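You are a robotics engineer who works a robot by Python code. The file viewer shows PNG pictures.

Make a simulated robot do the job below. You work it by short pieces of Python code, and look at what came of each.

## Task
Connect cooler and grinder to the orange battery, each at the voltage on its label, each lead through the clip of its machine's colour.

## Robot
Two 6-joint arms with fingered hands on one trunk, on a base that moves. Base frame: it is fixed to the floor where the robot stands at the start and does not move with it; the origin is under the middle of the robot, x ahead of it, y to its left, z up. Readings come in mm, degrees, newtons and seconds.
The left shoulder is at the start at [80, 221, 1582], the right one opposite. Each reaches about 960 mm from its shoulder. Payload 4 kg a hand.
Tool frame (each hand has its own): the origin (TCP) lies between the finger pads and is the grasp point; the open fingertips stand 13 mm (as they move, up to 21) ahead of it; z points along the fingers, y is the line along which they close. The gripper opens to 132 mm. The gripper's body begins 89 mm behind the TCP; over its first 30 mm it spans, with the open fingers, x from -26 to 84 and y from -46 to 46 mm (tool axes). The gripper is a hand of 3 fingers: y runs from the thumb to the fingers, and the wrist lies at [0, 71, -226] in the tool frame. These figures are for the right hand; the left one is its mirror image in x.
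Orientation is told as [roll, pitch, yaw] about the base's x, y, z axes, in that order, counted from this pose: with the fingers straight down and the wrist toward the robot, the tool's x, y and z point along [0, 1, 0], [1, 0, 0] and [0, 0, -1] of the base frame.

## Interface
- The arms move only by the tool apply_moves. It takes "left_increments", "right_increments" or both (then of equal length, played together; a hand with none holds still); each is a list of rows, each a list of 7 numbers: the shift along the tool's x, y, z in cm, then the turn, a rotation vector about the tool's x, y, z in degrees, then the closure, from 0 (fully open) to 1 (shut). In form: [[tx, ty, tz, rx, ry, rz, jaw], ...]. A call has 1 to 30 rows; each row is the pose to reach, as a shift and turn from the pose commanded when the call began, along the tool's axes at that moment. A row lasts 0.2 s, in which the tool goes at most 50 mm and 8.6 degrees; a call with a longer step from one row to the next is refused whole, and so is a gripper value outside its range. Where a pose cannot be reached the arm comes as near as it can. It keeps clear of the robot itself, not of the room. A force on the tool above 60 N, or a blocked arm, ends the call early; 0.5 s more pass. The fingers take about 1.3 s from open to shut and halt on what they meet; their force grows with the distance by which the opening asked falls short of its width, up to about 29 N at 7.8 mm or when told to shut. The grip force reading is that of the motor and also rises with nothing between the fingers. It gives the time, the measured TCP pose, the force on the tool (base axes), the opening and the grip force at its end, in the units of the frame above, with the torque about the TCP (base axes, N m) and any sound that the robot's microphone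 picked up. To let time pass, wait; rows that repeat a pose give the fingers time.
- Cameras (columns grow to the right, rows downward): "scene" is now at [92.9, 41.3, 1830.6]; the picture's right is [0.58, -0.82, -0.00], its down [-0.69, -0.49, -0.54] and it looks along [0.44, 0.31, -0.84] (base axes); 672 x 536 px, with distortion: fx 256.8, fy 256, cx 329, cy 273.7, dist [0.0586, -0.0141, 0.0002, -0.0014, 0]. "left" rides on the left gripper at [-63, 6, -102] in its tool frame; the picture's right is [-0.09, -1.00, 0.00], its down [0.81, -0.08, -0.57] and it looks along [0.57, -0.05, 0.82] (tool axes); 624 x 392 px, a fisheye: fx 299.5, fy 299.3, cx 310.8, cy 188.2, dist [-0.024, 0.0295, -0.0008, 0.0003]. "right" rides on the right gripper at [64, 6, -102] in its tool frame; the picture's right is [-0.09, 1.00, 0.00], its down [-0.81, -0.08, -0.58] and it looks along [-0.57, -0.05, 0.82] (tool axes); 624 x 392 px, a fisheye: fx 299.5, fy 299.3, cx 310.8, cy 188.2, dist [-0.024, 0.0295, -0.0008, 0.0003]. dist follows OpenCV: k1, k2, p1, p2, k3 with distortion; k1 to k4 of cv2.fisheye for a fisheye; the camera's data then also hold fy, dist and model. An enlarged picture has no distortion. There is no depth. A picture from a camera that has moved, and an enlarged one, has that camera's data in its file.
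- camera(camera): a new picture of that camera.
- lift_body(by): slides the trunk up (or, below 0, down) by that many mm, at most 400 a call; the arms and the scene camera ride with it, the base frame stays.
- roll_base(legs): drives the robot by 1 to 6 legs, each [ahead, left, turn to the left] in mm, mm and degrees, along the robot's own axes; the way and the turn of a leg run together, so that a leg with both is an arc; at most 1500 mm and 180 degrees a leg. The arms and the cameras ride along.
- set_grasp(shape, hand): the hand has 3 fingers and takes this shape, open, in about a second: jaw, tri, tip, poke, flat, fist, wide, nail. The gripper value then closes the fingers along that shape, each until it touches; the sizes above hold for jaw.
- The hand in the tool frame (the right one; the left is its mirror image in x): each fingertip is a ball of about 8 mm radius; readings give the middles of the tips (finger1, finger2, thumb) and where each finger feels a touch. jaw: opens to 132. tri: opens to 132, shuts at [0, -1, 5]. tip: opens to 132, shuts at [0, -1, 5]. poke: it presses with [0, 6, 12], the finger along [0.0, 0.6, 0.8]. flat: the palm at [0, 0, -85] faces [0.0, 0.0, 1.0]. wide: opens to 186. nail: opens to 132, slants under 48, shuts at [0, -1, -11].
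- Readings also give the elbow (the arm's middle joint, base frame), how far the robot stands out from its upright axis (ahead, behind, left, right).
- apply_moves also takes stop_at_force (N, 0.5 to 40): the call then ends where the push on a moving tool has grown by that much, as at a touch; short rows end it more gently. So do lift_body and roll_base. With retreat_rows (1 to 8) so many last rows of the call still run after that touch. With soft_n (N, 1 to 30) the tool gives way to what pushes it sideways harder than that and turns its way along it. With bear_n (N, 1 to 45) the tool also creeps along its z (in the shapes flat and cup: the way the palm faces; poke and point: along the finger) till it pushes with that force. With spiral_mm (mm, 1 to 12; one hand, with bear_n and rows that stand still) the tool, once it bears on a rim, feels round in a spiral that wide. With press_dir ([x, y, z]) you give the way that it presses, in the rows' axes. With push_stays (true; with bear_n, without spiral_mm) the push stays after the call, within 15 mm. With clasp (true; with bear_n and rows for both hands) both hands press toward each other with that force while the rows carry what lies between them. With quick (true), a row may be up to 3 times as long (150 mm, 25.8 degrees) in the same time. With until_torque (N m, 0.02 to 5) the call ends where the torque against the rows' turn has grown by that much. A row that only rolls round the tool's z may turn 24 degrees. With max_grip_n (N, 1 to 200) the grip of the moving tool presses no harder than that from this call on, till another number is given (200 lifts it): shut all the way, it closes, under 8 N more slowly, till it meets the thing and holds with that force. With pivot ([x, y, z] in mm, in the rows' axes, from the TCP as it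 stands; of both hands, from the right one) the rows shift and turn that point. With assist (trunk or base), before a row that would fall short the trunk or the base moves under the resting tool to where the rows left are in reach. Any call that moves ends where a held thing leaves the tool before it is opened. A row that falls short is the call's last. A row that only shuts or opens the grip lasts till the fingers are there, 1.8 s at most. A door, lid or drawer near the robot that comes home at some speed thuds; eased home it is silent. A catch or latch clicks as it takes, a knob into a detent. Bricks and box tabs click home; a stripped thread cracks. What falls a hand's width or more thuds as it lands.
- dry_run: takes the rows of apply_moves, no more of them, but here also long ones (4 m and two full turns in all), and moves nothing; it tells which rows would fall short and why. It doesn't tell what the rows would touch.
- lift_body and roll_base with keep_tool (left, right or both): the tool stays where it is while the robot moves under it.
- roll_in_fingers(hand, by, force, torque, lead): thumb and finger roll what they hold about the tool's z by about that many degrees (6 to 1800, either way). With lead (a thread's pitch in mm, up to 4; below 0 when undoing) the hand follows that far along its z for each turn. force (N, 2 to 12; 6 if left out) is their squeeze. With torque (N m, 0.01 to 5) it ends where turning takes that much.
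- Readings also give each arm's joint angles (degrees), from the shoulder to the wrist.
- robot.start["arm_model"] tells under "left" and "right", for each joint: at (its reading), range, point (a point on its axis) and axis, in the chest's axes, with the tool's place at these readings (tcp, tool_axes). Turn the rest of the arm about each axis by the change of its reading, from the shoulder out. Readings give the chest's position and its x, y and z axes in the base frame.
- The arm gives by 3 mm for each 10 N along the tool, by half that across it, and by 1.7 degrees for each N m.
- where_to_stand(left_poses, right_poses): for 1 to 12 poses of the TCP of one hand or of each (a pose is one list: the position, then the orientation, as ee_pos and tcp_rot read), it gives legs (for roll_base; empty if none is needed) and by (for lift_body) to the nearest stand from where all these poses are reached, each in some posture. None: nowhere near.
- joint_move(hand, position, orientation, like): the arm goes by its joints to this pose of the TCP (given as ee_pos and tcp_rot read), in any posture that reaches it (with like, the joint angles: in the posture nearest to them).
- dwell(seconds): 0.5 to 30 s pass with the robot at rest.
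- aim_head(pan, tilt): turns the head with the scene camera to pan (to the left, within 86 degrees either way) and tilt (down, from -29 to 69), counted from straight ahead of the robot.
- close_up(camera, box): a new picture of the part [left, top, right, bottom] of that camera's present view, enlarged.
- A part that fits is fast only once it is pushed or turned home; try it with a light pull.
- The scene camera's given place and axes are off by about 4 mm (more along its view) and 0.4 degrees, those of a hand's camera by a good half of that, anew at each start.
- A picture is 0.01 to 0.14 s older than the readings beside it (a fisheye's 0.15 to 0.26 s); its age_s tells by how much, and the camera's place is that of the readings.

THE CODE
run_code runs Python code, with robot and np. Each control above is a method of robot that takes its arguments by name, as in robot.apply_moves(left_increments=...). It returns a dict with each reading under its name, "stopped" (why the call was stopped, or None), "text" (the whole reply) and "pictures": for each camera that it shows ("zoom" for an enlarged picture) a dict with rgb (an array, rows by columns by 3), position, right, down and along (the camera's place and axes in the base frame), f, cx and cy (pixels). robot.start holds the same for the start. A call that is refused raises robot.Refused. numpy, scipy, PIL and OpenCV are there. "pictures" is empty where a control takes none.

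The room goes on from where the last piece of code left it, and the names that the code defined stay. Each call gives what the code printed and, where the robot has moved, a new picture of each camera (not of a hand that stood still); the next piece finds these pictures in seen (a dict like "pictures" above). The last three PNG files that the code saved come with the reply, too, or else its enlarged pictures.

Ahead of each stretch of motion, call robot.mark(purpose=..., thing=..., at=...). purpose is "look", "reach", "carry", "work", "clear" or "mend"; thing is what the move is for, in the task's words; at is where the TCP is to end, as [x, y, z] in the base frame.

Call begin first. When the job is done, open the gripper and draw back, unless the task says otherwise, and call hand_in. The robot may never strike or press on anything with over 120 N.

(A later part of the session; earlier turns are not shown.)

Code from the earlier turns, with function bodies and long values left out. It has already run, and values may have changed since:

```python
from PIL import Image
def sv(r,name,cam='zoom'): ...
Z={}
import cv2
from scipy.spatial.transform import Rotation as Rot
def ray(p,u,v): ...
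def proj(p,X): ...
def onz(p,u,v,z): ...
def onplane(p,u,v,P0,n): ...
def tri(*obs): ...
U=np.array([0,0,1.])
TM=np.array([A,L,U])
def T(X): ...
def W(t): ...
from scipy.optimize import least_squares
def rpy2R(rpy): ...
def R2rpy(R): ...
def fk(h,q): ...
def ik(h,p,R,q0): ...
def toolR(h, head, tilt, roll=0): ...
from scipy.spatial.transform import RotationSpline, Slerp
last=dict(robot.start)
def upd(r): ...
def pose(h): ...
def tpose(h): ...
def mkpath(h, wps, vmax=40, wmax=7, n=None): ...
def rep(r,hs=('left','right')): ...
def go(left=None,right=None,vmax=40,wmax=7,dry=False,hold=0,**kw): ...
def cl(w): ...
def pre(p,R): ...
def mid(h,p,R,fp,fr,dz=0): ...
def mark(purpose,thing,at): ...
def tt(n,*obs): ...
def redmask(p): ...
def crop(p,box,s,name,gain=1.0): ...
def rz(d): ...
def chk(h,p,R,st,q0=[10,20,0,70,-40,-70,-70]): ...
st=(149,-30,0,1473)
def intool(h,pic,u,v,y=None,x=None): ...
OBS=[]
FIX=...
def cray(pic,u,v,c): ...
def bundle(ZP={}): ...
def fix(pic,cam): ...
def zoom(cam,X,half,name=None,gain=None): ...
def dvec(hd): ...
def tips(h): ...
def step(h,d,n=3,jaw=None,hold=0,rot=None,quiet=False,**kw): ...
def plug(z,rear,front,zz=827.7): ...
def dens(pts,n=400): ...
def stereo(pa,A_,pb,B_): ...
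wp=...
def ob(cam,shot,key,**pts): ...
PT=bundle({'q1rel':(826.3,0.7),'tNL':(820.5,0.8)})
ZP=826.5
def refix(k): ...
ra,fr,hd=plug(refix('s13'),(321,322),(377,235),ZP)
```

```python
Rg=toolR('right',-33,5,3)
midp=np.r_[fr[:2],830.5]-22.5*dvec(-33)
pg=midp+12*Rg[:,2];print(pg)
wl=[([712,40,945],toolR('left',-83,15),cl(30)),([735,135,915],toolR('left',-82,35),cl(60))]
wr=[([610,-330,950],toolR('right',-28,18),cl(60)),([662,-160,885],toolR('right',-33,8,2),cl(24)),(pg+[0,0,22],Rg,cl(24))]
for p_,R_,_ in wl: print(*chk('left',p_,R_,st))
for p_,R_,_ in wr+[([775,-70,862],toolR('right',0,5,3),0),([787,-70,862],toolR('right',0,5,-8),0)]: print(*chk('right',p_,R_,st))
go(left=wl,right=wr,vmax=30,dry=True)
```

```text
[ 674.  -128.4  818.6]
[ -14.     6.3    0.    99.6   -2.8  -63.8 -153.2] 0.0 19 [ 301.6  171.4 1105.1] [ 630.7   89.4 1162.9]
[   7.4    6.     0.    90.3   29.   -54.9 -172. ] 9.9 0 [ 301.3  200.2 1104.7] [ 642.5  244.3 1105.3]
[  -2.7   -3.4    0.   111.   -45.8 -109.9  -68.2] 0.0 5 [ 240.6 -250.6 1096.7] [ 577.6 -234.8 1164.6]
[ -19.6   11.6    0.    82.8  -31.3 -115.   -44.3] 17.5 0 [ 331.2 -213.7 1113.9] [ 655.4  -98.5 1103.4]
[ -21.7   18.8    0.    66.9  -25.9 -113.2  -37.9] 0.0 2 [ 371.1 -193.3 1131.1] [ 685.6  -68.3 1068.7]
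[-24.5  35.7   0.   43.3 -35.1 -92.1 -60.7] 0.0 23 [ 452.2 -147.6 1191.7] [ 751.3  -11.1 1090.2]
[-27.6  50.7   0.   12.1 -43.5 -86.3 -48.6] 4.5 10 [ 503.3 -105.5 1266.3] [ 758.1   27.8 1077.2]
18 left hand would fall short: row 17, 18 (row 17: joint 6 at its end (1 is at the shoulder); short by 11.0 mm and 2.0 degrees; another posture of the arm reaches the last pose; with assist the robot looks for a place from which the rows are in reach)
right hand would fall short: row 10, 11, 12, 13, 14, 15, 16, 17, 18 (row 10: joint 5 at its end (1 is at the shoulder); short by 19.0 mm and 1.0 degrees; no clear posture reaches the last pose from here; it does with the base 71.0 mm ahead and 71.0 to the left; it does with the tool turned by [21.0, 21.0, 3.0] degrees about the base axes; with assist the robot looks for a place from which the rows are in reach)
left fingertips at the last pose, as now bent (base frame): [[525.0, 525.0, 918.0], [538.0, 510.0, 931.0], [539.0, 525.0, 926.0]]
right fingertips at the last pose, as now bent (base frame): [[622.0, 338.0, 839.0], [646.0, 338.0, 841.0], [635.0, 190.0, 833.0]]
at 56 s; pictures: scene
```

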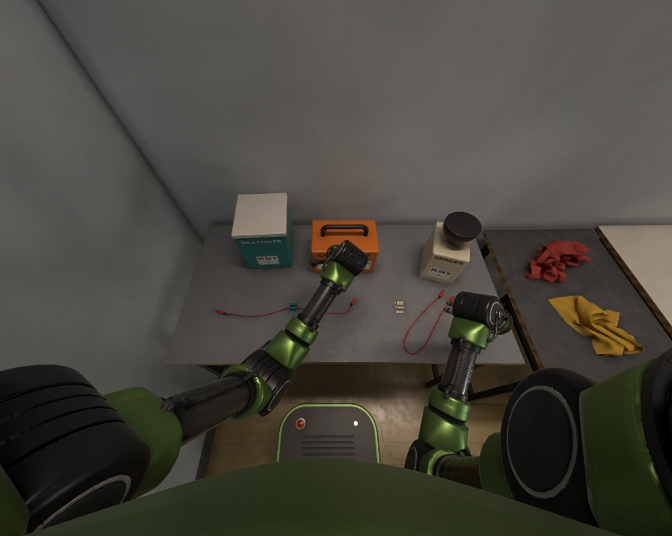

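```python
wl=[([712,40,945],toolR('left',-79,12),cl(30)),([735,130,912],toolR('left',-73,30),cl(60))]
wr=[([610,-330,935],toolR('right',-16,18),cl(60)),([664,-175,868],toolR('right',-22,8,2),cl(24)),(pg+[0,0,18],Rg,cl(24))]
for p_,R_,_ in wl: print(*chk('left',p_,R_,st))
for p_,R_,_ in wr: print(*chk('right',p_,R_,st))
go(left=wl,right=wr,vmax=28,dry=True)
```

```text
[ -16.2    6.9    0.    99.3   -9.6  -65.9 -147.7] 0.0 24 [ 304.3  167.4 1105.9] [ 629.7   72.6 1165.6]
[   3.8    3.7    0.    93.4   16.8  -51.4 -160.6] 0.0 11 [ 287.1  194.5 1101.9] [ 630.4  217.2 1107.3]
[ -1.5  -6.8   0.  111.8 -43.9 -99.2 -75.7] 0.0 16 [ 218.6 -251.5 1096.4] [ 558.5 -242.8 1149.6]
[ -18.8   11.2    0.    81.8  -35.1 -111.3  -53.9] 0.0 4 [ 329.2 -215.9 1113.1] [ 654.4 -104.9 1093.8]
[ -21.7   19.     0.    66.   -25.8 -112.6  -37.5] 0.0 2 [ 371.9 -193.  1131.5] [ 685.6  -68.3 1064.7]
19 every row is in reach
left fingertips at the last pose, as now bent (base frame): [[527.0, 518.0, 916.0], [543.0, 505.0, 928.0], [541.0, 521.0, 924.0]]
right fingertips at the last pose, as now bent (base frame): [[622.0, 338.0, 835.0], [646.0, 338.0, 837.0], [635.0, 190.0, 829.0]]
at 56 s; pictures: scene
```

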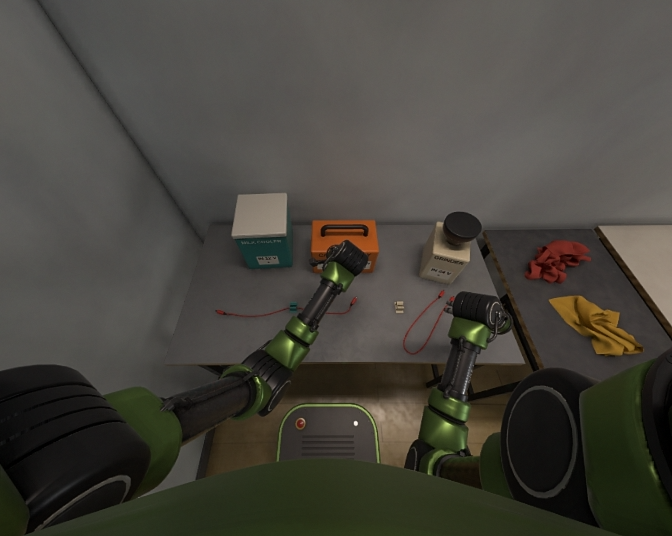

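```python
mark('mend',"cooler's lead, battery plug",pg)
upd(robot.set_grasp(shape='nail',hand='right'))
r=go(left=wl,right=wr,vmax=28)
print(r['right_fingertips'],tips('right'))
z=Z['r3']=zoom('right',np.mean(tips('right'),0)+[0,0,-8],80,'a.png',gain=1.2)
Z['l22']=zoom('left',[790,-69,870],40,'b.png',gain=1.5)
```

```text
t 61.9 stopped None {}
left T [736.  128.6 913.9] F [ 0.4 -0.4  0.1] M [-0.01, -0.01, -0.01] w 60.0 gf 0.1 q [4.0, 3.1, 0.0, 94.5, 16.6, -51.3, -160.6]
right T [ 674.5 -128.5  837.9] F [ 0.   0.2 -0.7] M [0.0, -0.01, -0.02] w 23.3 gf 0.0 q [-22.2, 18.9, 0.0, 66.6, -25.5, -112.9, -37.4]
   left joints allow a turn about the tool's z of [0.0, -110.0]
   right joints allow a turn about the tool's z of [10.0, -130.0]
[[12.1, 20.4, -10.2], [-12.2, 21.1, -10.0], [-0.5, -21.2, -12.6]] [array([ 674.6, -104.8,  848.1]), array([ 695.2, -117.6,  850. ]), array([ 662.2, -146.5,  849.4])]
at 62 s; pictures: scene, right, left, a.png, b.png
```

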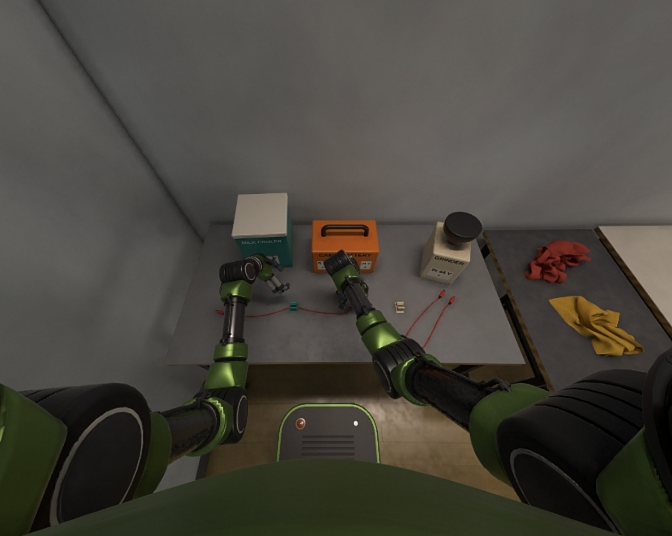

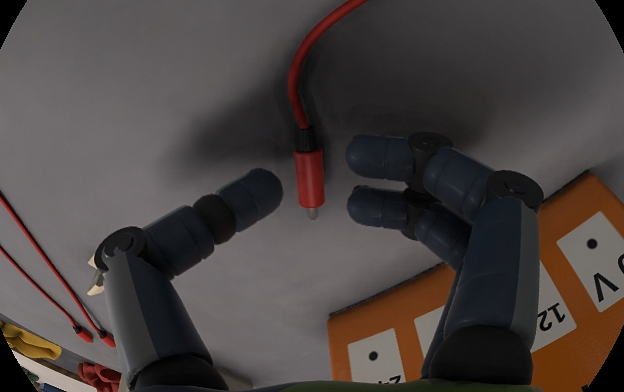

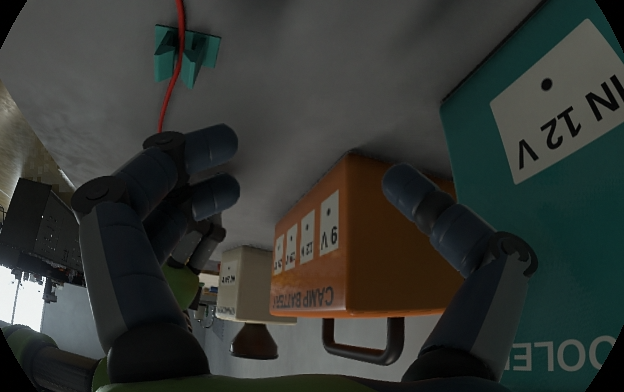

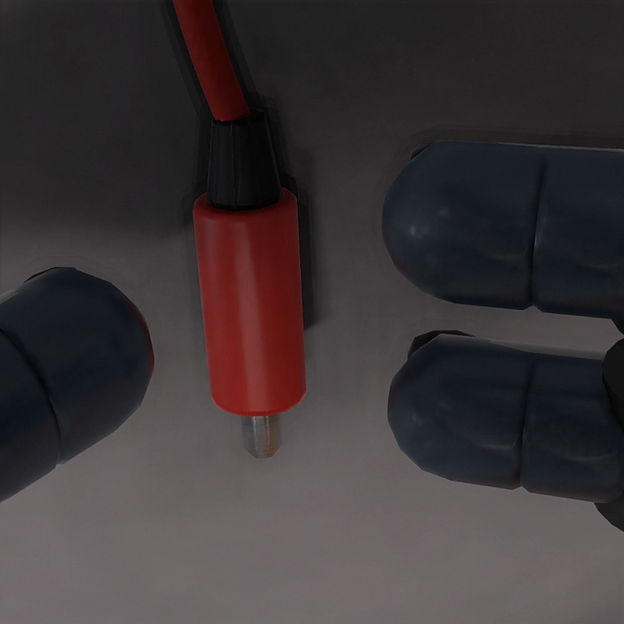

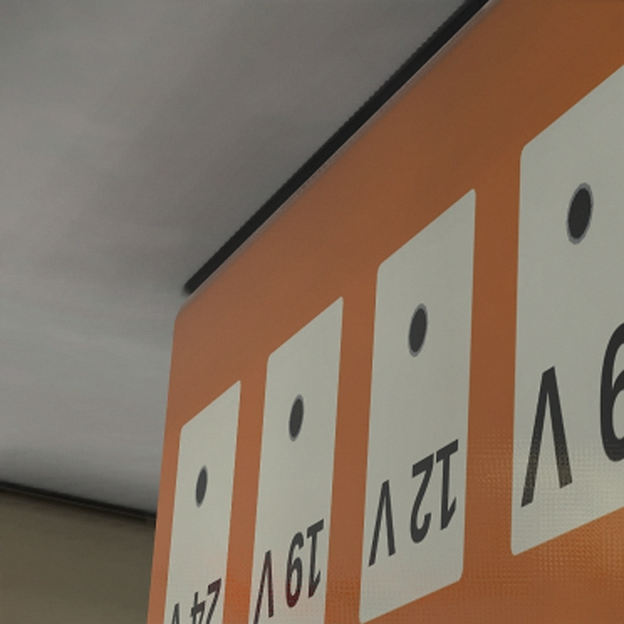

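```python
def blob(z,u,v,r=40,frac=0.5):
    g=z['rgb'].astype(float).mean(2);y,x=np.mgrid[:g.shape[0],:g.shape[1]]
    near=(x-u)**2+(y-v)**2<r*r;bg=np.percentile(g[near],85);lo=np.percentile(g[near],2)
    from scipy import ndimage as ni
    lab,n=ni.label(near&(g<lo+(bg-lo)*frac));k=lab[int(round(v)),int(round(u))]
    m=lab==k;return np.array([x[m].mean(),y[m].mean()]),m.sum()
def sock(cam,name,shot,half=22,add=True):
    z=zoom(cam,PT[name],half);u,v=proj(z,W(PT[name]))
    g=cv2.GaussianBlur(z['rgb'].astype(float).mean(2),(0,0),4);y,x=np.mgrid[:g.shape[0],:g.shape[1]]
    g[(x-u)**2+(y-v)**2>45**2]=999;v0,u0=np.unravel_index(g.argmin(),g.shape)
    c,n=blob(z,u0,v0,80,0.3);print(cam,name,'pred',np.array([u,v]),'found',c,n)
    if add: OBS.append((cam,shot,z['raw'],*c,name))
    return z,c
ob('left','L22','l22',b9=(580,213),b12=(418,330),b19=(296.5,417.5),b24=(201.5,486))
za,_=sock('right','b9','R3');zb,_=sock('right','b24','R3');zc,_=sock('left','cS','L22')
Image.fromarray(np.hstack([za['show'],zb['show'],zc['show']])).resize((936,312)).save('a.png')
p,R=pose('right');ft=last['right_fingertips']
FIX+=[('right',Z['r3']['raw'],u,v,p+R@np.array(t),1.0) for (u,v),t in zip([(463,222),(462,408),(78,345)],ft)]
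ob('right','R3','r3',q1brel=(237,119));ob('scene','S11','s13',q1brel=(297,355))
ZPR={'q1rel':(826.3,0.7),'tNL':(820.5,0.8),'q1brel':(826.5,0.7)}
PT=bundle(ZPR)
for n in ('b9','b12','b24','cS','gS','q1brel'): print(n,PT[n])
z=refix('r3');ra,fr,hd=plug(z,(245,205),(258,395),ZP)
print([proj(z,W(t)) for t in tips('right')])
```

```text
right b9 pred [277.1 292.8] found [325.8 290.5] 6396
right b24 pred [298.8 289.5] found [329.9 296.4] 5470
left cS pred [281.3 337.2] found [249.9 356.5] 7862
scene [0.46, -0.02, 1.71, -0.15, 0.22, 0.18]
left [-0.9, -0.24, -3.83, -0.13, 0.19, 0.04]
right [-3.7, 1.75, -5.31, 0.33, 0.1, 0.05]
cost 40.02271140498281 503
{'L0': [-0.34, 0.21, 0.4, -0.01, -0.04, -0.05], 'L1': [0.68, 0.34, -0.76, -0.01, 0.02, 0.01], 'L15': [0.23, 0.81, 0.55, -0.17, 0.04, 0.02], 'L17': [-0.63, -0.62, -0.47, 0.13, -0.1, -0.04], 'L18': [0.26, 0.19, 0.12, -0.03, 0.04, 0.01], 'L2': [-0.42, -0.24, 0.47, 0.01, -0.02, 0.05], 'L21': [0.26, 0.21, -0.12, -0.02, 0.04, 0.01], 'L22': [0.55, -0.03, -0.2, 0.02, 0.09, -0.01], 'L3': [-0.07, -0.04, -0.01, 0.0, -0.01, -0.0], 'L4': [0.37, -0.64, -0.03, 0.05, 0.03, -0.0], 'R1': [0.04, -0.2, -0.33, 0.07, 0.05, -0.02], 'R2': [0.08, -0.03, -0.01, -0.0, 0.03, 0.03], 'R3': [-0.18, -0.47, 0.23, 0.03, -0.05, 0.0], 'S0': [-0.04, 0.01, -0.2, 0.0, 0.01, 0.0], 'S1': [-0.01, -0.06, 0.01, 0.03, -0.01, -0.02], 'S11': [-0.02, 0.03, -0.11, -0.02, -0.01, 0.02], 'S2': [0.08, 0.02, 0.31, -0.02, 0.03, 0.01]}
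b9 [807.9 -14.2 872.1]
b12 [807.4 -69.8 872. ]
b24 [ 806.9 -181.6  871.9]
cS [833.9 199.8 871.2]
gS [ 767.8 -460.7  871. ]
q1brel [ 660.6 -121.1  826.6]
rear [ 670.7 -127.8  826.5] front [ 695.7 -145.5  826.5] head -35.3 len 30.7
[array([463.7, 218.5]), array([466. , 409.4]), array([ 67.6, 368. ])]
at 62 s; pictures: a.png
```

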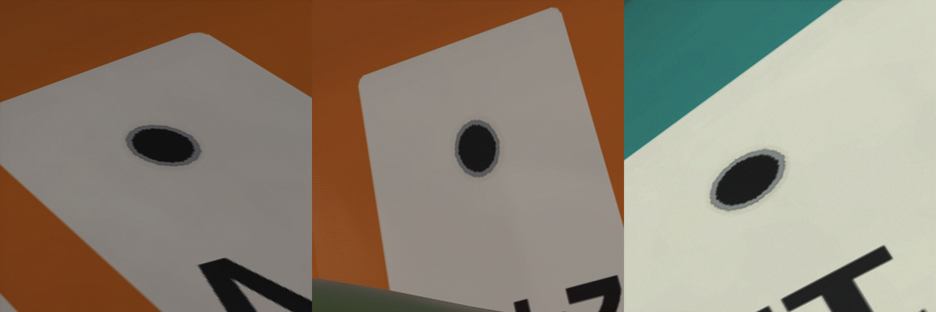

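```python
from scipy import ndimage as ni
PR,PL,PIN,REL=6.5,26.3,10.7,10.3
def axisv(hd,pt): return np.array([np.cos(np.radians(hd))*np.cos(np.radians(pt)),np.sin(np.radians(hd))*np.cos(np.radians(pt)),np.sin(np.radians(pt))])
def projn(z,X):
    X=X@TM-z['position'];w=X@z['along'];return np.c_[z['cx']+z['f']*(X@z['right'])/w,z['cy']+z['f']*(X@z['down'])/w]
def rings(x,prof):
    d=axisv(x[3],x[4]);e1=np.cross(U,d);e1/=np.linalg.norm(e1);e2=np.cross(d,e1);a=np.linspace(0,2*np.pi,48,endpoint=False)
    c=np.outer(np.cos(a),e1)+np.outer(np.sin(a),e2)
    return np.vstack([x[:3]+d*s+r*c for s,r in prof])
def bodyprof(r=None,l=None):
    r=r or PR;l=l or PL;return [(0,r-.7),(-.7,r),(-l+.7,r),(-l,r-.7)]
pinprof=[(0,2.75),(PIN-2.2,2.75),(PIN-.9,2.2),(PIN,1.0)]
def hull(z,P): return cv2.convexHull(projn(z,P).astype(np.float32))[:,0].astype(float)
def sdist(H,Q):
    E=np.roll(H,-1,0)-H;N=np.c_[E[:,1],-E[:,0]];N/=np.linalg.norm(N,axis=1)[:,None]
    if ((H.mean(0)-H[0])@N[0])>0: N=-N
    return ((Q[:,None,:]-H[None])*N[None]).sum(2).max(1)
def edgepts(z,seed,excl=None):
    im=cv2.GaussianBlur(z['rgb'].astype(float),(0,0),1.0);red=im[...,0]-0.5*(im[...,1]+im[...,2])
    m=(red>0.33*im[...,0])&(red>10);lab,n=ni.label(m);m=lab==lab[seed[1],seed[0]];m=ni.binary_fill_holes(m)
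    c=max(cv2.findContours(m.astype(np.uint8),cv2.RETR_EXTERNAL,cv2.CHAIN_APPROX_NONE)[0],key=len)[:,0].astype(float)
    return c[::3]
def fitplug(views,x0,pts=[],prior=None,free=False,name='a.png'):
    # views: (zoom, edge points); pts: (zoom,u,v,s) a point on the axis, s mm ahead of the face
    def res(x):
        out=[]
        for z,Q in views:
            k=z['f']/np.linalg.norm(W(x[:3])-z['position'])
            out.append((sdist(hull(z,rings(x,bodyprof(*x[5:]))),Q)+0.5)/k/0.12*np.sqrt(20/len(Q)))
        for z,u,v,s in pts:
            k=z['f']/np.linalg.norm(W(x[:3])-z['position'])
            out.append((projn(z,(x[:3]+axisv(x[3],x[4])*s)[None])[0]-[u,v])/k/0.4)
        if prior: out.append(np.atleast_1d(prior(x)))
        return np.concatenate(out)
    s=least_squares(res,np.r_[x0,[PR,PL] if free else []],loss='cauchy',f_scale=0.5,x_scale=1)
    x=s.x;ims=[]
    for z,Q in views:
        im=np.ascontiguousarray(z['show'].copy())
        for q in Q: cv2.circle(im,tuple(map(int,q)),1,(0,255,255),-1)
        for pr in (bodyprof(*x[5:]),pinprof,[(-PL,4.6),(-PL-REL,3.2)],[(-PL,PR-.7)]): cv2.polylines(im,[hull(z,rings(x,pr)).round().astype(np.int32)],True,(255,255,0),1)
        ims.append(np.array(Image.fromarray(im).resize((round(im.shape[1]*624/im.shape[0]),624))))
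    Image.fromarray(np.hstack(ims)).save(name);print('face',x[:3],'head %.1f pitch %.1f'%tuple(x[3:5]),x[5:].round(2).tolist(),'cost %.1f'%s.cost)
    return x
z=refix('l4');Q=edgepts(z,(295,400));Q=Q[~((Q[:,1]<315)&(Q[:,0]>258)&(Q[:,0]<360))]
x=fitplug([(z,Q)],[705,445,826.5,80,0],prior=lambda x:[(x[2]-826.5)/.05,x[4]/.1],free=True,name='b.png')
z=refix('r3');Q=edgepts(z,(255,300));Q=Q[~((Q[:,1]<216)&(Q[:,0]>200)&(Q[:,0]<288))]
s=refix('s13');Q2=edgepts(s,(350,280));Q2=Q2[Q2[:,1]<318]
x=fitplug([(z,Q)],[692,-141,830,-34,10],pts=[(z,237,119,-PL-REL),(z,262,452,PIN-.5)])
```

```text
face [704.6 446.6 826.1] head 80.0 pitch 0.0 [6.38, 26.74] cost 3.4
face [ 693.3 -143.3  829.7] head -33.6 pitch 9.9 [] cost 22.1
at 62 s; pictures: b.png, a.png
```

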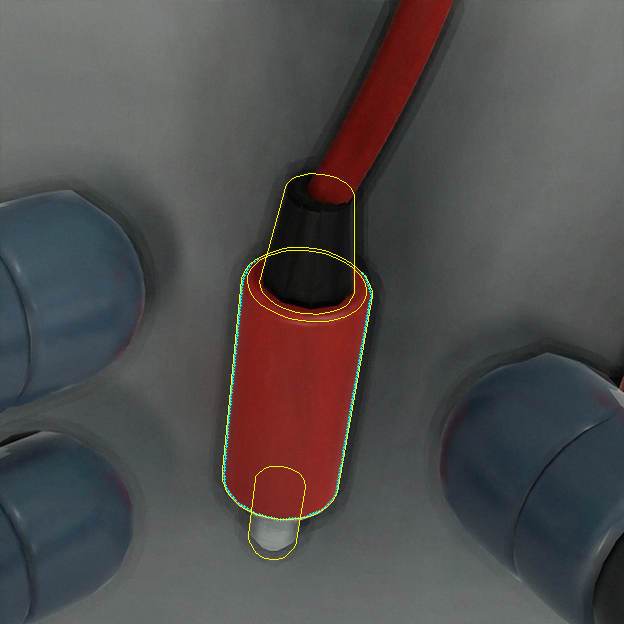

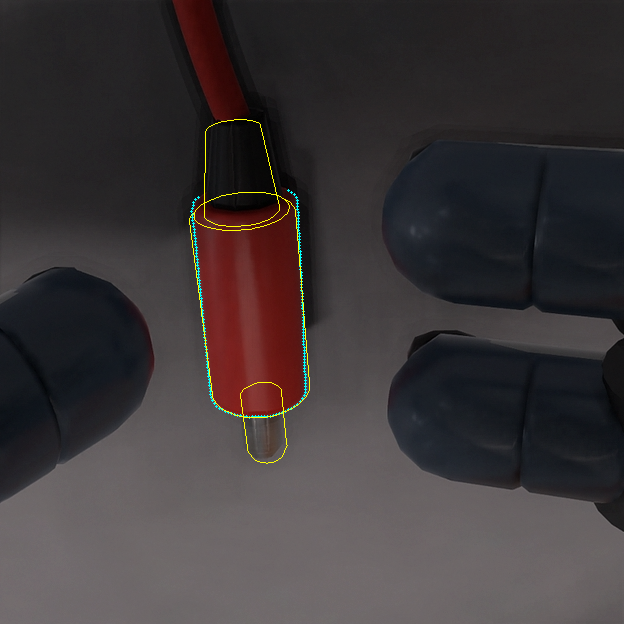

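```python
PR,PL,PIN,REL=6.38,26.7,9.7,10.0
pinprof=[(0,2.65),(PIN-2.2,2.65),(PIN-.9,2.1),(PIN,1.0)]
def fitplug(views,x0,pts=[],prior=None,name='a.png'):
    def res(x):
        out=[]
        for z,Q in views:
            k=z['f']/np.linalg.norm(W(x[:3])-z['position'])
            P=projn(z,rings(x,bodyprof()));H=P[cv2.convexHull(P.astype(np.float32),returnPoints=False)[:,0]]
            out.append((sdist(H,Q)+0.5)/k/0.12*np.sqrt(20/len(Q)))
        for z,u,v,s in pts:
            k=z['f']/np.linalg.norm(W(x[:3])-z['position'])
            out.append((projn(z,(x[:3]+axisv(x[3],x[4])*s)[None])[0]-[u,v])/k/0.4)
        if prior: out.append(np.atleast_1d(prior(x)))
        return np.concatenate(out)
    x0=np.array(x0,float)
    s=least_squares(lambda d:res(x0+d),np.zeros(5),loss='soft_l1',f_scale=1)
    s=least_squares(lambda d:res(x0+d),s.x,loss='cauchy',f_scale=0.5)
    x=x0+s.x;ims=[]
    zs=list(views)+[(z,[]) for z in {id(p[0]):p[0] for p in pts if not any(p[0] is v[0] for v in views)}.values()]
    for z,Q in zs:
        im=np.ascontiguousarray(z['show'].copy())
        for q in Q: cv2.circle(im,tuple(map(int,q)),1,(0,255,255),-1)
        for pr in (bodyprof(),pinprof,[(-PL,4.1),(-PL-REL,3.0)],[(-PL,PR-.7)]): cv2.polylines(im,[hull(z,rings(x,pr)).round().astype(np.int32)],True,(255,255,0),1)
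        ims.append(np.array(Image.fromarray(im).resize((round(im.shape[1]*624/im.shape[0]),624))))
    Image.fromarray(np.hstack(ims)).save(name);print('face',x[:3],'head %.1f pitch %.1f'%tuple(x[3:5]),'rear',x[:3]-PL*axisv(x[3],x[4]),'cost %.1f'%s.cost)
    return x
x=fitplug([(z,Q)],[692,-141,833,-34,15],pts=[(z,237,119,-PL-REL)],name='b.png')
x=fitplug([(z,Q),(s,Q2)],[692,-141,833,-34,15],pts=[(z,237,119,-PL-REL)],prior=lambda x:[(x[2]-PL*np.sin(np.radians(x[4]))-826.3)/.4])
```

```text
face [ 691.7 -142.7  832. ] head -35.4 pitch 13.7 rear [ 670.6 -127.7  825.6] cost 4.2
face [ 688.4 -140.2  836.5] head -35.3 pitch 15.6 rear [ 667.4 -125.4  829.4] cost 31.6
at 62 s; pictures: b.png, a.png
```

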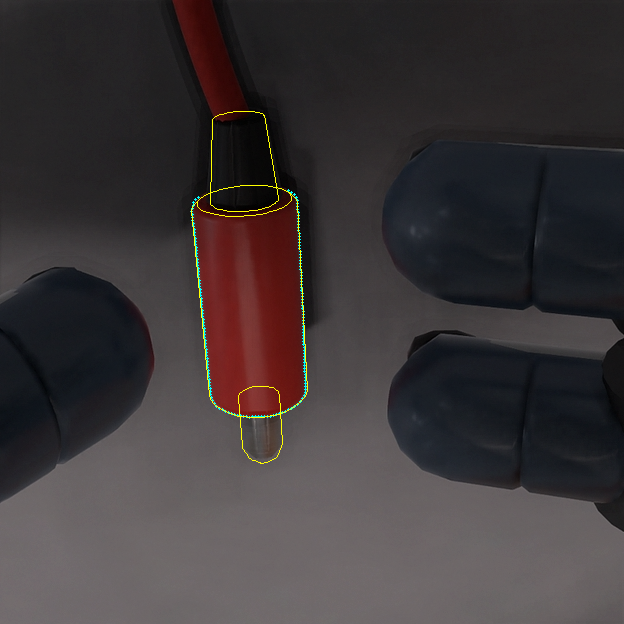

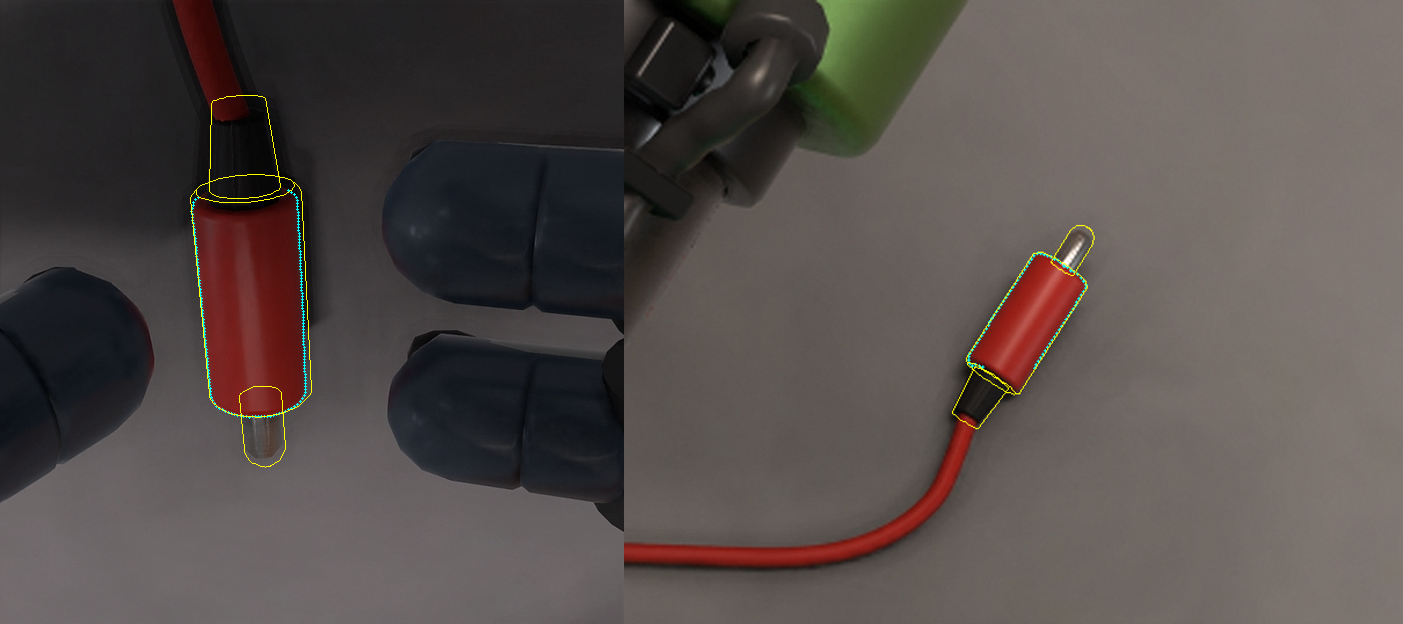

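```python
hd=-35.4;rear=np.array([670.6,-127.7,826.])
Rg=toolR('right',hd,14,5)
midp=np.r_[(rear+3.0*dvec(hd))[:2],833.5]
pg=midp+11.5*Rg[:,2];print(pg,*chk('right',pg,Rg,st))
r=go(right=[(pg+[0,0,4],Rg,None)],vmax=6,wmax=3)
print(tips('right'))
r=step('right',[0,0,0],n=1,hold=5,bear_n=3)
print(r['right_fingertips'],tips('right'))
z=Z['r4']=zoom('right',np.mean(tips('right'),0),70,'a.png',gain=1.6)
```

```text
[ 675.9 -130.3  822.4] [ -24.3   15.7    0.    67.6  -28.2 -108.1  -27.7] 0.0 7 [ 351.2 -194.6 1123. ] [ 657.1  -56.7 1046.7]
t 63.4 stopped None {}
right T [ 675.1 -130.6  824.1] F [ 0.2 -0.2  0.3] M [0.01, -0.01, 0.01] w 23.3 gf 0.0 q [-25.0, 15.3, 0.0, 69.1, -28.6, -108.8, -27.7]
   right joints allow a turn about the tool's z of [210.0, -140.0]
[array([ 674.8, -106.3,  832.7]), array([ 694.2, -119.7,  838.6]), array([ 660.2, -147.2,  834.6])]
t 64.8 stopped None {}
right T [ 676.8 -129.7  821.4] F [-0.7 -1.   3. ] M [-0.03, 0.02, 0.03] w 23.7 gf 0.2 q [-24.9, 15.8, 0.0, 67.6, -28.5, -108.0, -27.2]
   left_mean force [0.02, 0.03, -0.07]
   right_mean force [-0.12, -0.03, 0.28]
   right_touch [None, None, [5.4, -20.3, -2.2]]
   right joints allow a turn about the tool's z of [210.0, -140.0]
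[[12.1, 20.4, -10.2], [-12.2, 21.1, -10.0], [-0.5, -21.2, -12.6]] [array([ 676.6, -105.3,  830. ]), array([ 695.9, -118.8,  835.9]), array([ 661.8, -146.2,  831.9])]
at 65 s; pictures: scene, right, a.png
```

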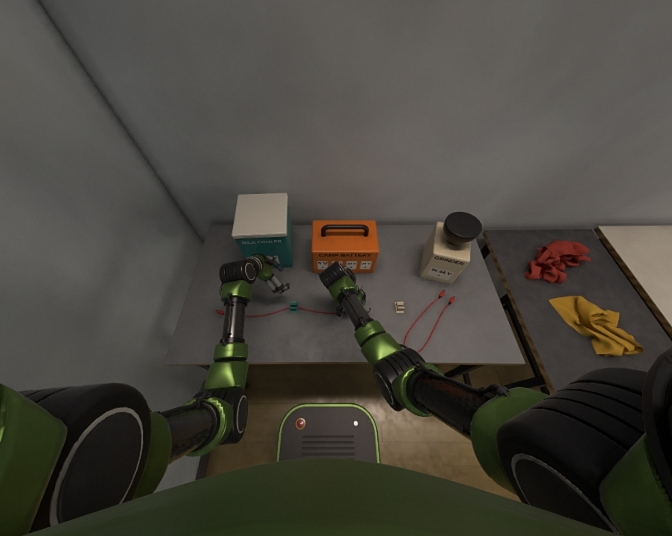

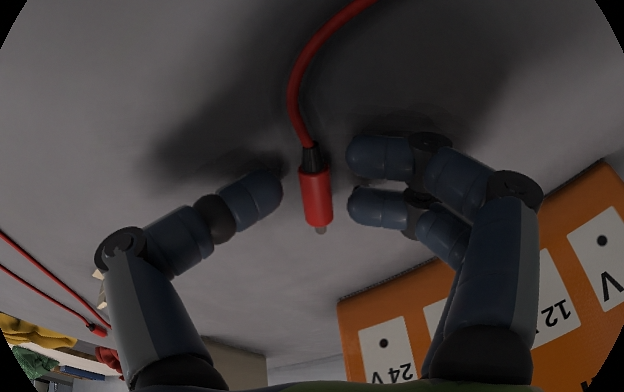

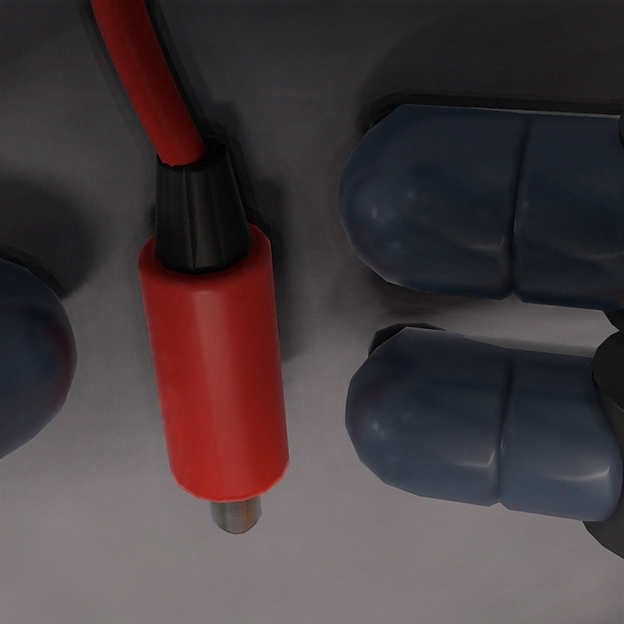

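```python
def inhand(h,x):
    p,R=tpose(h);f=R.T@(x[:3]-p);d=R.T@axisv(x[3],x[4]);s=1 if h=='left' else -1
    print('in tool: face',f,'rel tilt %.1f yaw %.1f'%(np.degrees(np.arcsin(d[2])),np.degrees(np.arctan2(d[1],s*d[0]))))
    for t in last[h+'_fingertips']:
        w=np.array(t)-f;a=w@d;print('   tip behind face %.1f'%-a,'offset',w-a*d)
    return f,d
z=Z['r4'];Q=edgepts(z,(220,400));Q=Q[~((Q[:,1]<285)&(Q[:,0]>150)&(Q[:,0]<258))]
x=fitplug([(z,Q)],[692,-143,832,-35,14],pts=[(z,192,152,-PL-REL)],name='b.png');inhand('right',x)
r=step('right',[0,0,0],n=1,jaw=1.0,hold=6,max_grip_n=2,bear_n=3)
print(r['right_fingertips'],tips('right'))
z=Z['r5']=zoom('right',np.mean(tips('right'),0),70,'a.png',gain=1.6)
```

```text
face [ 693.1 -143.8  831.3] head -35.7 pitch 16.2 rear [ 672.2 -128.8  823.9] cost 9.6
in tool: face [-23.2  -1.3  -4.4] rel tilt -1.8 yaw 1.0
   tip behind face 34.8 offset [ 0.6 22.3 -6.9]
   tip behind face 10.5 offset [ 0.6 22.5 -5.9]
   tip behind face 22.8 offset [ -0.1 -19.6  -8.9]
t 67.2 stopped None {}
right T [ 677.3 -130.9  819.7] F [ 0.5 -0.6  2.5] M [-0.04, 0.01, 0.03] w 8.1 gf 2.1 q [-24.8, 15.8, 0.0, 67.3, -28.5, -107.7, -27.2]
   left_mean force [-0.2, -0.16, -0.18]
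   right_mean force [-0.04, -0.39, 2.5]
   right_touch [[10.9, 3.6, -8.8], [-11.6, 5.7, -8.8], [3.2, -8.1, -5.8]]
   right joints allow a turn about the tool's z of [210.0, -140.0]
[[11.7, 10.9, -11.6], [-12.3, 12.4, -11.3], [-0.8, -13.2, -13.0]] [array([ 671.6, -114.4,  828.9]), array([ 691.2, -127. ,  834.7]), array([ 667.1, -141.1,  831.3])]
at 67 s; pictures: scene, right, b.png, a.png
```

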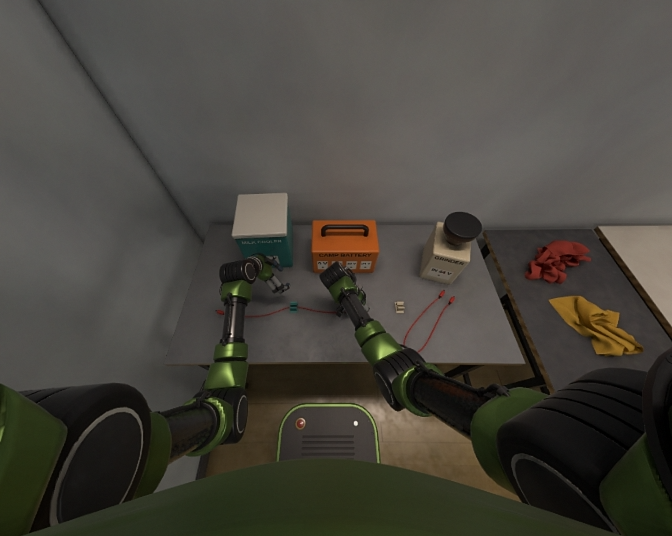

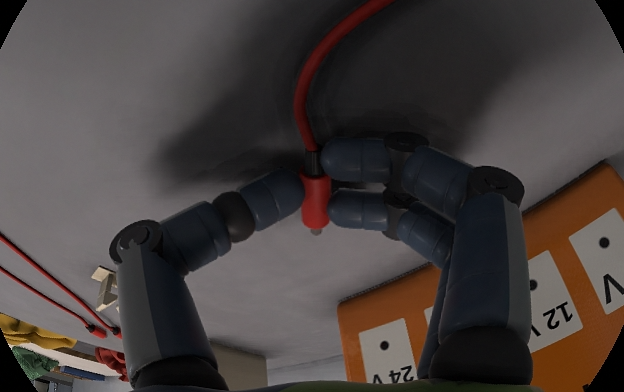

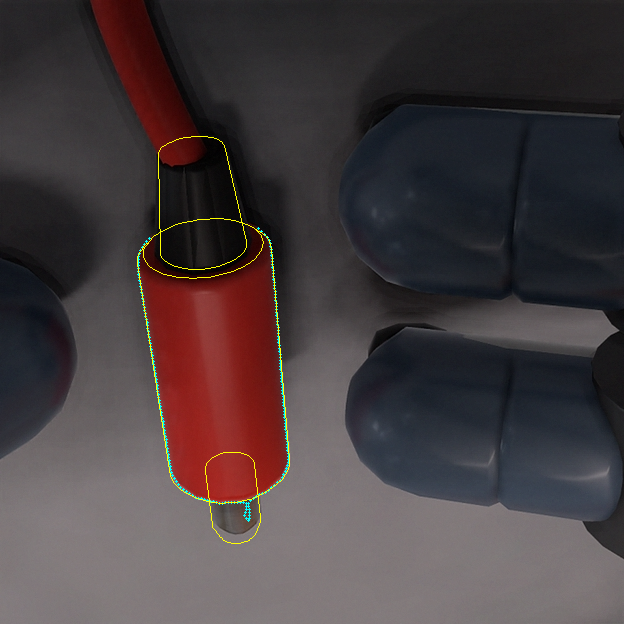

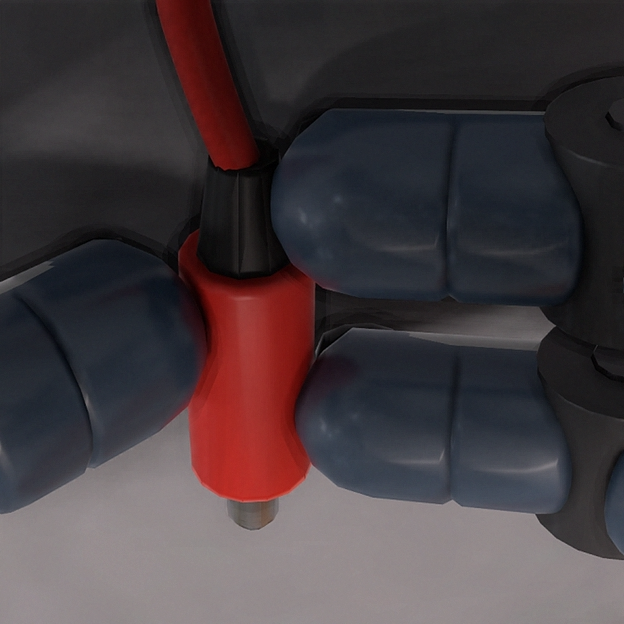

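```python
def sel(Q,*boxes):
    m=np.zeros(len(Q),bool)
    for l,t,r_,b in boxes: m|=(Q[:,0]>=l)&(Q[:,0]<=r_)&(Q[:,1]>=t)&(Q[:,1]<=b)
    return Q[m]
z=Z['r5'];Q=sel(edgepts(z,(250,400)),(170,410,225,505),(280,470,320,505),(225,490,280,503),(170,232,196,275),(308,296,322,355))
x=fitplug([(z,Q)],[692,-143,830,-39,10],pts=[(z,243,157,-PL-REL)],name='b.png');inhand('right',x)
lv=dvec(hd+90)
r=step('right',[0,0,0],n=5,rot=9*lv-1*dvec(hd),hold=3,bear_n=5,pivot=[12,0,-1])
print(r['right_fingertips'],tips('right'))
z=Z['r6']=zoom('right',np.mean(tips('right'),0),70,'a.png',gain=1.6)
```

```text
face [ 690.9 -145.7  831.8] head -40.0 pitch 13.0 rear [ 671.  -129.   825.9] cost 6.7
in tool: face [-22.2  -3.2  -7.2] rel tilt 1.1 yaw -3.4
   tip behind face 34.8 offset [-0.8 12.  -3.8]
   tip behind face 10.9 offset [-1.  15.  -3.9]
   tip behind face 20.9 offset [  0.6 -11.2  -5.4]
t 69.0 stopped None {}
right T [ 677.1 -130.3  817.9] F [ 0.2 -0.4  6. ] M [-0.04, 0.01, 0.02] w 8.5 gf 2.1 q [-21.4, 19.7, 0.0, 62.3, -23.5, -109.6, -33.4]
   left_mean force [-0.27, -0.37, -0.04]
   right_mean force [-0.86, -0.65, 4.22]
   right_touch [[11.5, 4.2, -10.5], [-11.3, 5.3, -8.8], [2.2, -7.7, -7.2]]
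   right joints allow a turn about the tool's z of [210.0, -130.0]
[[11.7, 10.9, -11.6], [-12.3, 12.4, -11.3], [0.4, -11.9, -12.7]] [array([ 672.8, -114.6,  829.2]), array([ 693. , -127.6,  831.1]), array([ 668.4, -139.7,  829.6])]
at 69 s; pictures: scene, right, b.png, a.png
```

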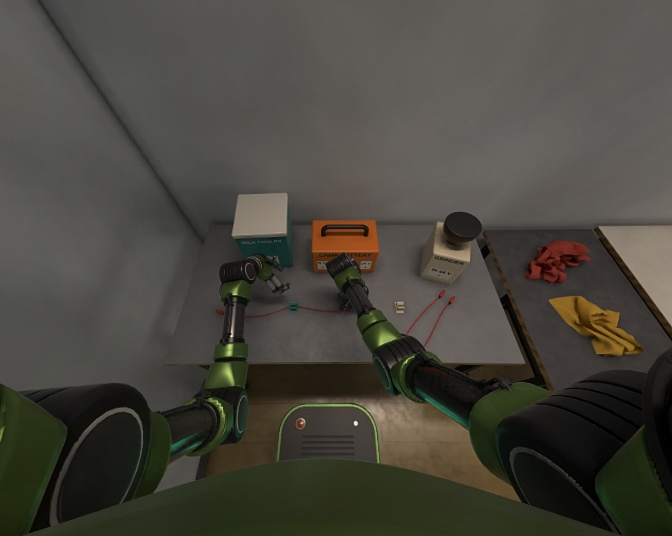

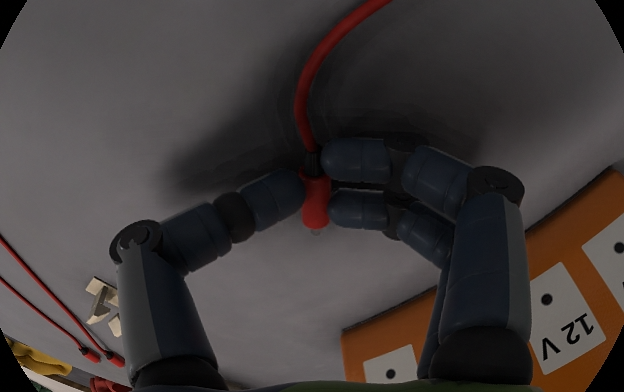

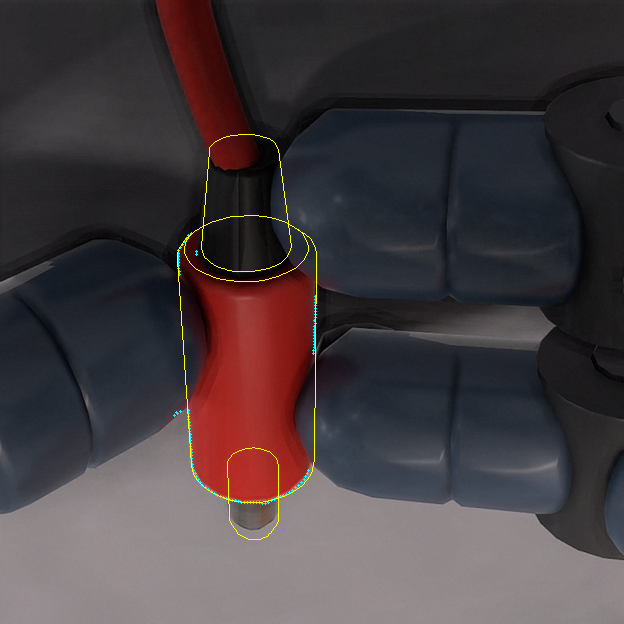

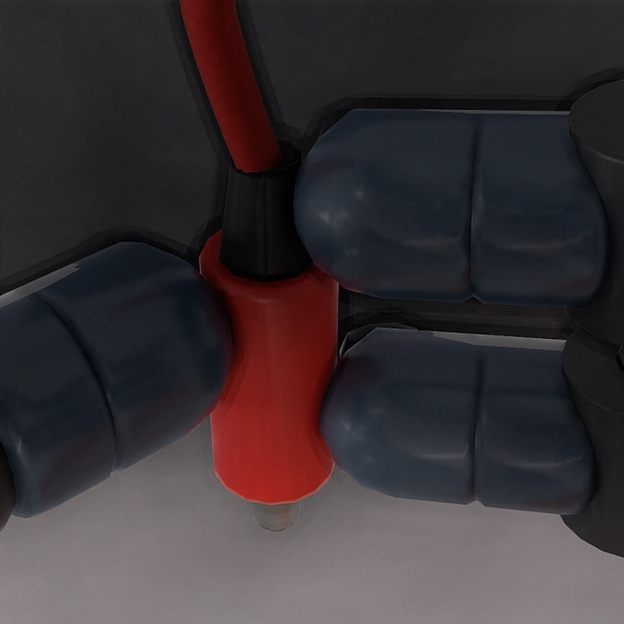

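```python
z=Z['r6'];Q=sel(edgepts(z,(272,400)),(205,425,247,505),(302,472,342,505),(247,490,302,504),(190,232,214,275),(330,296,344,355))
x=fitplug([(z,Q)],[692,-145,827,-39,3],pts=[(z,265,159,-PL-REL)],name='b.png');inhand('right',x)
r=step('right',[0,0,0],n=1,hold=3,max_grip_n=4.5,bear_n=5)
print(r['right_fingertips'])
mark('carry',"cooler's lead, plug to the battery's 12 V socket",[775,-70,865])
r=go(right=[(tpose('right')[0]+[0,0,10],None,None),(tpose('right')[0]+[10,6,26],toolR('right',-26,5,3),None)],vmax=6,wmax=2.5)
print(r['right_fingertips'])
z=Z['r7']=zoom('right',np.mean(tips('right'),0),70,'a.png',gain=1.6)
```

```text
face [ 693.5 -144.   826.8] head -39.5 pitch 1.8 rear [ 672.9 -127.   826. ] cost 2.7
in tool: face [-22.1  -0.8  -7.1] rel tilt 3.0 yaw -3.3
   tip behind face 34.6 offset [-0.7  9.7 -2.7]
   tip behind face 10.7 offset [-0.9 12.6 -3.7]
   tip behind face 22.1 offset [  0.5 -12.4  -4.5]
t 70.0 stopped None {}
right T [ 677.2 -130.1  818. ] F [-0.7 -1.4  4.8] M [0.04, 0.02, 0.0] w 8.2 gf 5.1 q [-21.4, 19.7, 0.0, 62.3, -23.5, -109.6, -33.4]
   left_mean force [-0.09, 0.09, 0.01]
   right_mean force [-0.39, -0.77, 4.56]
   right_touch [[11.4, 4.2, -9.1], [-10.8, 5.0, -8.8], [2.0, -7.3, -7.5]]
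   right joints allow a turn about the tool's z of [210.0, -130.0]
[[12.5, 9.9, -11.2], [-12.1, 11.1, -11.5], [0.4, -11.9, -12.7]]
t 72.2 stopped None {}
right T [ 686.4 -123.8  843. ] F [ 0.2  0.1 -0.1] M [0.01, -0.03, 0.01] w 7.4 gf 4.2 q [-22.6, 20.0, 0.0, 65.8, -28.7, -110.2, -43.6]
   right_touch [[11.3, 4.0, -8.5], [-10.7, 3.5, -8.2], [-0.6, -5.7, -9.9]]
   right joints allow a turn about the tool's z of [20.0, -120.0]
[[12.5, 9.9, -11.2], [-12.1, 11.1, -11.5], [1.2, -12.7, -12.0]]
at 72 s; pictures: scene, right, b.png, a.png
```

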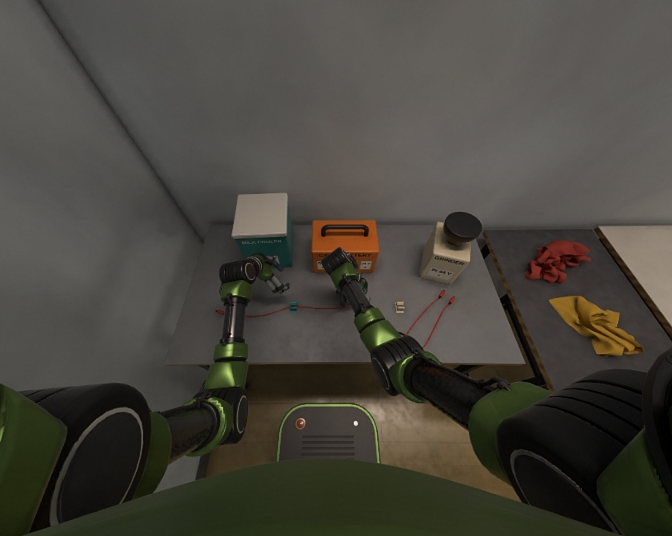

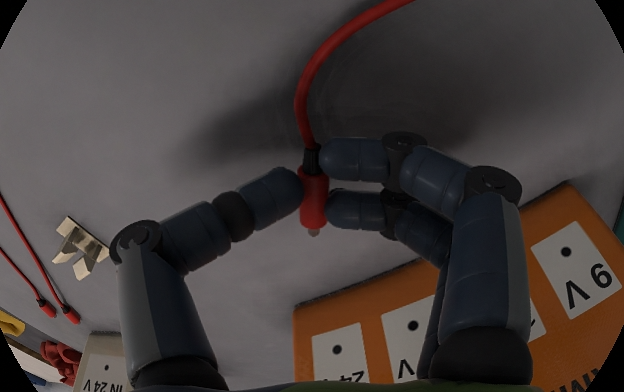

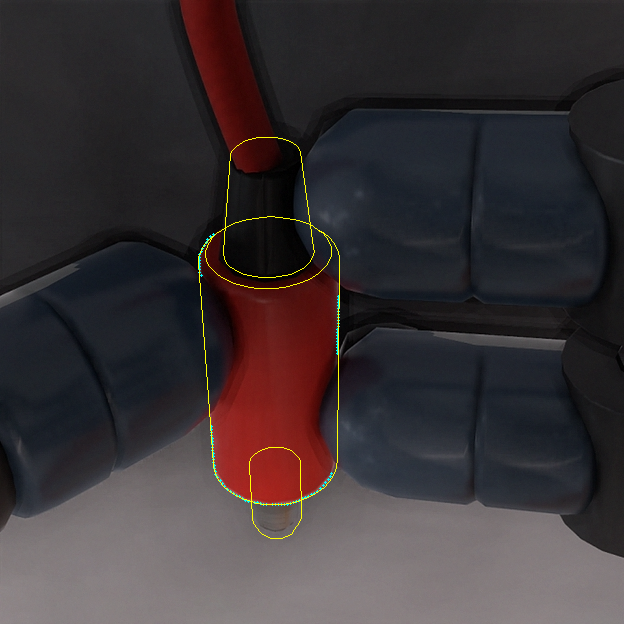

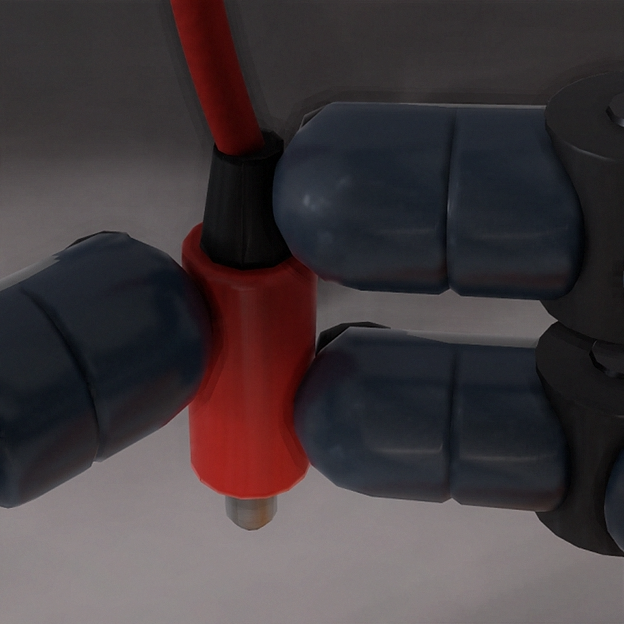

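```python
z=Z['r7'];Q=sel(edgepts(z,(250,400)),(180,420,223,500),(280,468,320,500),(223,485,280,499),(170,225,197,266),(308,294,322,350))
x=fitplug([(z,Q)],[704,-135,851,-30,3],pts=[(z,248,144,-PL-REL)],name='b.png');GF,GD=inhand('right',x)
def handfor(h,face,hd,pt,roll,f,d):
    # hand pose that puts the plug (face f, axis d in tool axes) at face / heading / pitch
    R=toolR(h,hd,0,roll);want=axisv(hd,pt);have=R@d
    ax=np.cross(have,want);R=Rot.from_rotvec(ax/np.linalg.norm(ax)*np.arcsin(np.linalg.norm(ax))).as_matrix()@R
    return np.array(face,float)-R@f,R
S12=PT['b12'].copy()
pp,Rp=handfor('right',S12-(PIN+9)*axisv(-0.3,1.5),-0.3,1.5,10,GF,GD)
print(pp,*chk('right',pp,Rp,st));print(*chk('right',pp+[19,0,0],Rp,st))
p0,R_0=tpose('right')
wr=[(np.array([730,-88,858.]),Slerp([0,1],Rot.from_matrix([R_0,Rp]))(0.7).as_matrix(),None),(pp,Rp,None)]
r=go(right=wr,vmax=12,wmax=3)
z=Z['r8']=zoom('right',S12-[22,0,0],75,'a.png',gain=1.6)
z=Z['l23']=zoom('left',S12-[10,0,0],28,'c.png',gain=1.8)
```

```text
face [ 705.8 -138.2  848.1] head -31.1 pitch 8.0 rear [ 683.2 -124.5  844.4] cost 2.7
in tool: face [-24.1  -4.1  -3.1] rel tilt -3.0 yaw -4.4
   tip behind face 37.1 offset [ -0.3  11.1 -10. ]
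   tip behind face 12.7 offset [-0.6 14.2 -9. ]
   tip behind face 24.1 offset [  1.3 -10.5 -10.1]
[764.2 -67.1 869.4] [-21.9  34.4   0.   48.  -28.4 -92.6 -71.6] 0.0 22 [ 450.5 -160.7 1185.9] [ 760.6  -36.1 1103.9]
[-21.2  39.3   0.   39.2 -28.5 -88.9 -70.4] 0.0 26 [ 473.8 -154.8 1208. ] [ 779.6  -36.1 1103.9]
t 75.5 stopped None {}
right T [765.8 -68.7 867.6] F [-1.   0.7 -0.9] M [-0.01, 0.01, 0.02] w 7.4 gf 4.8 q [-22.4, 34.1, 0.0, 48.6, -28.6, -92.6, -71.5]
   right_touch [[11.2, 3.6, -8.9], [-11.0, 4.5, -8.7], [-0.4, -4.0, -9.5]]
   right joints allow a turn about the tool's z of [40.0, -90.0]
at 76 s; pictures: scene, right, b.png, a.png, c.png
```

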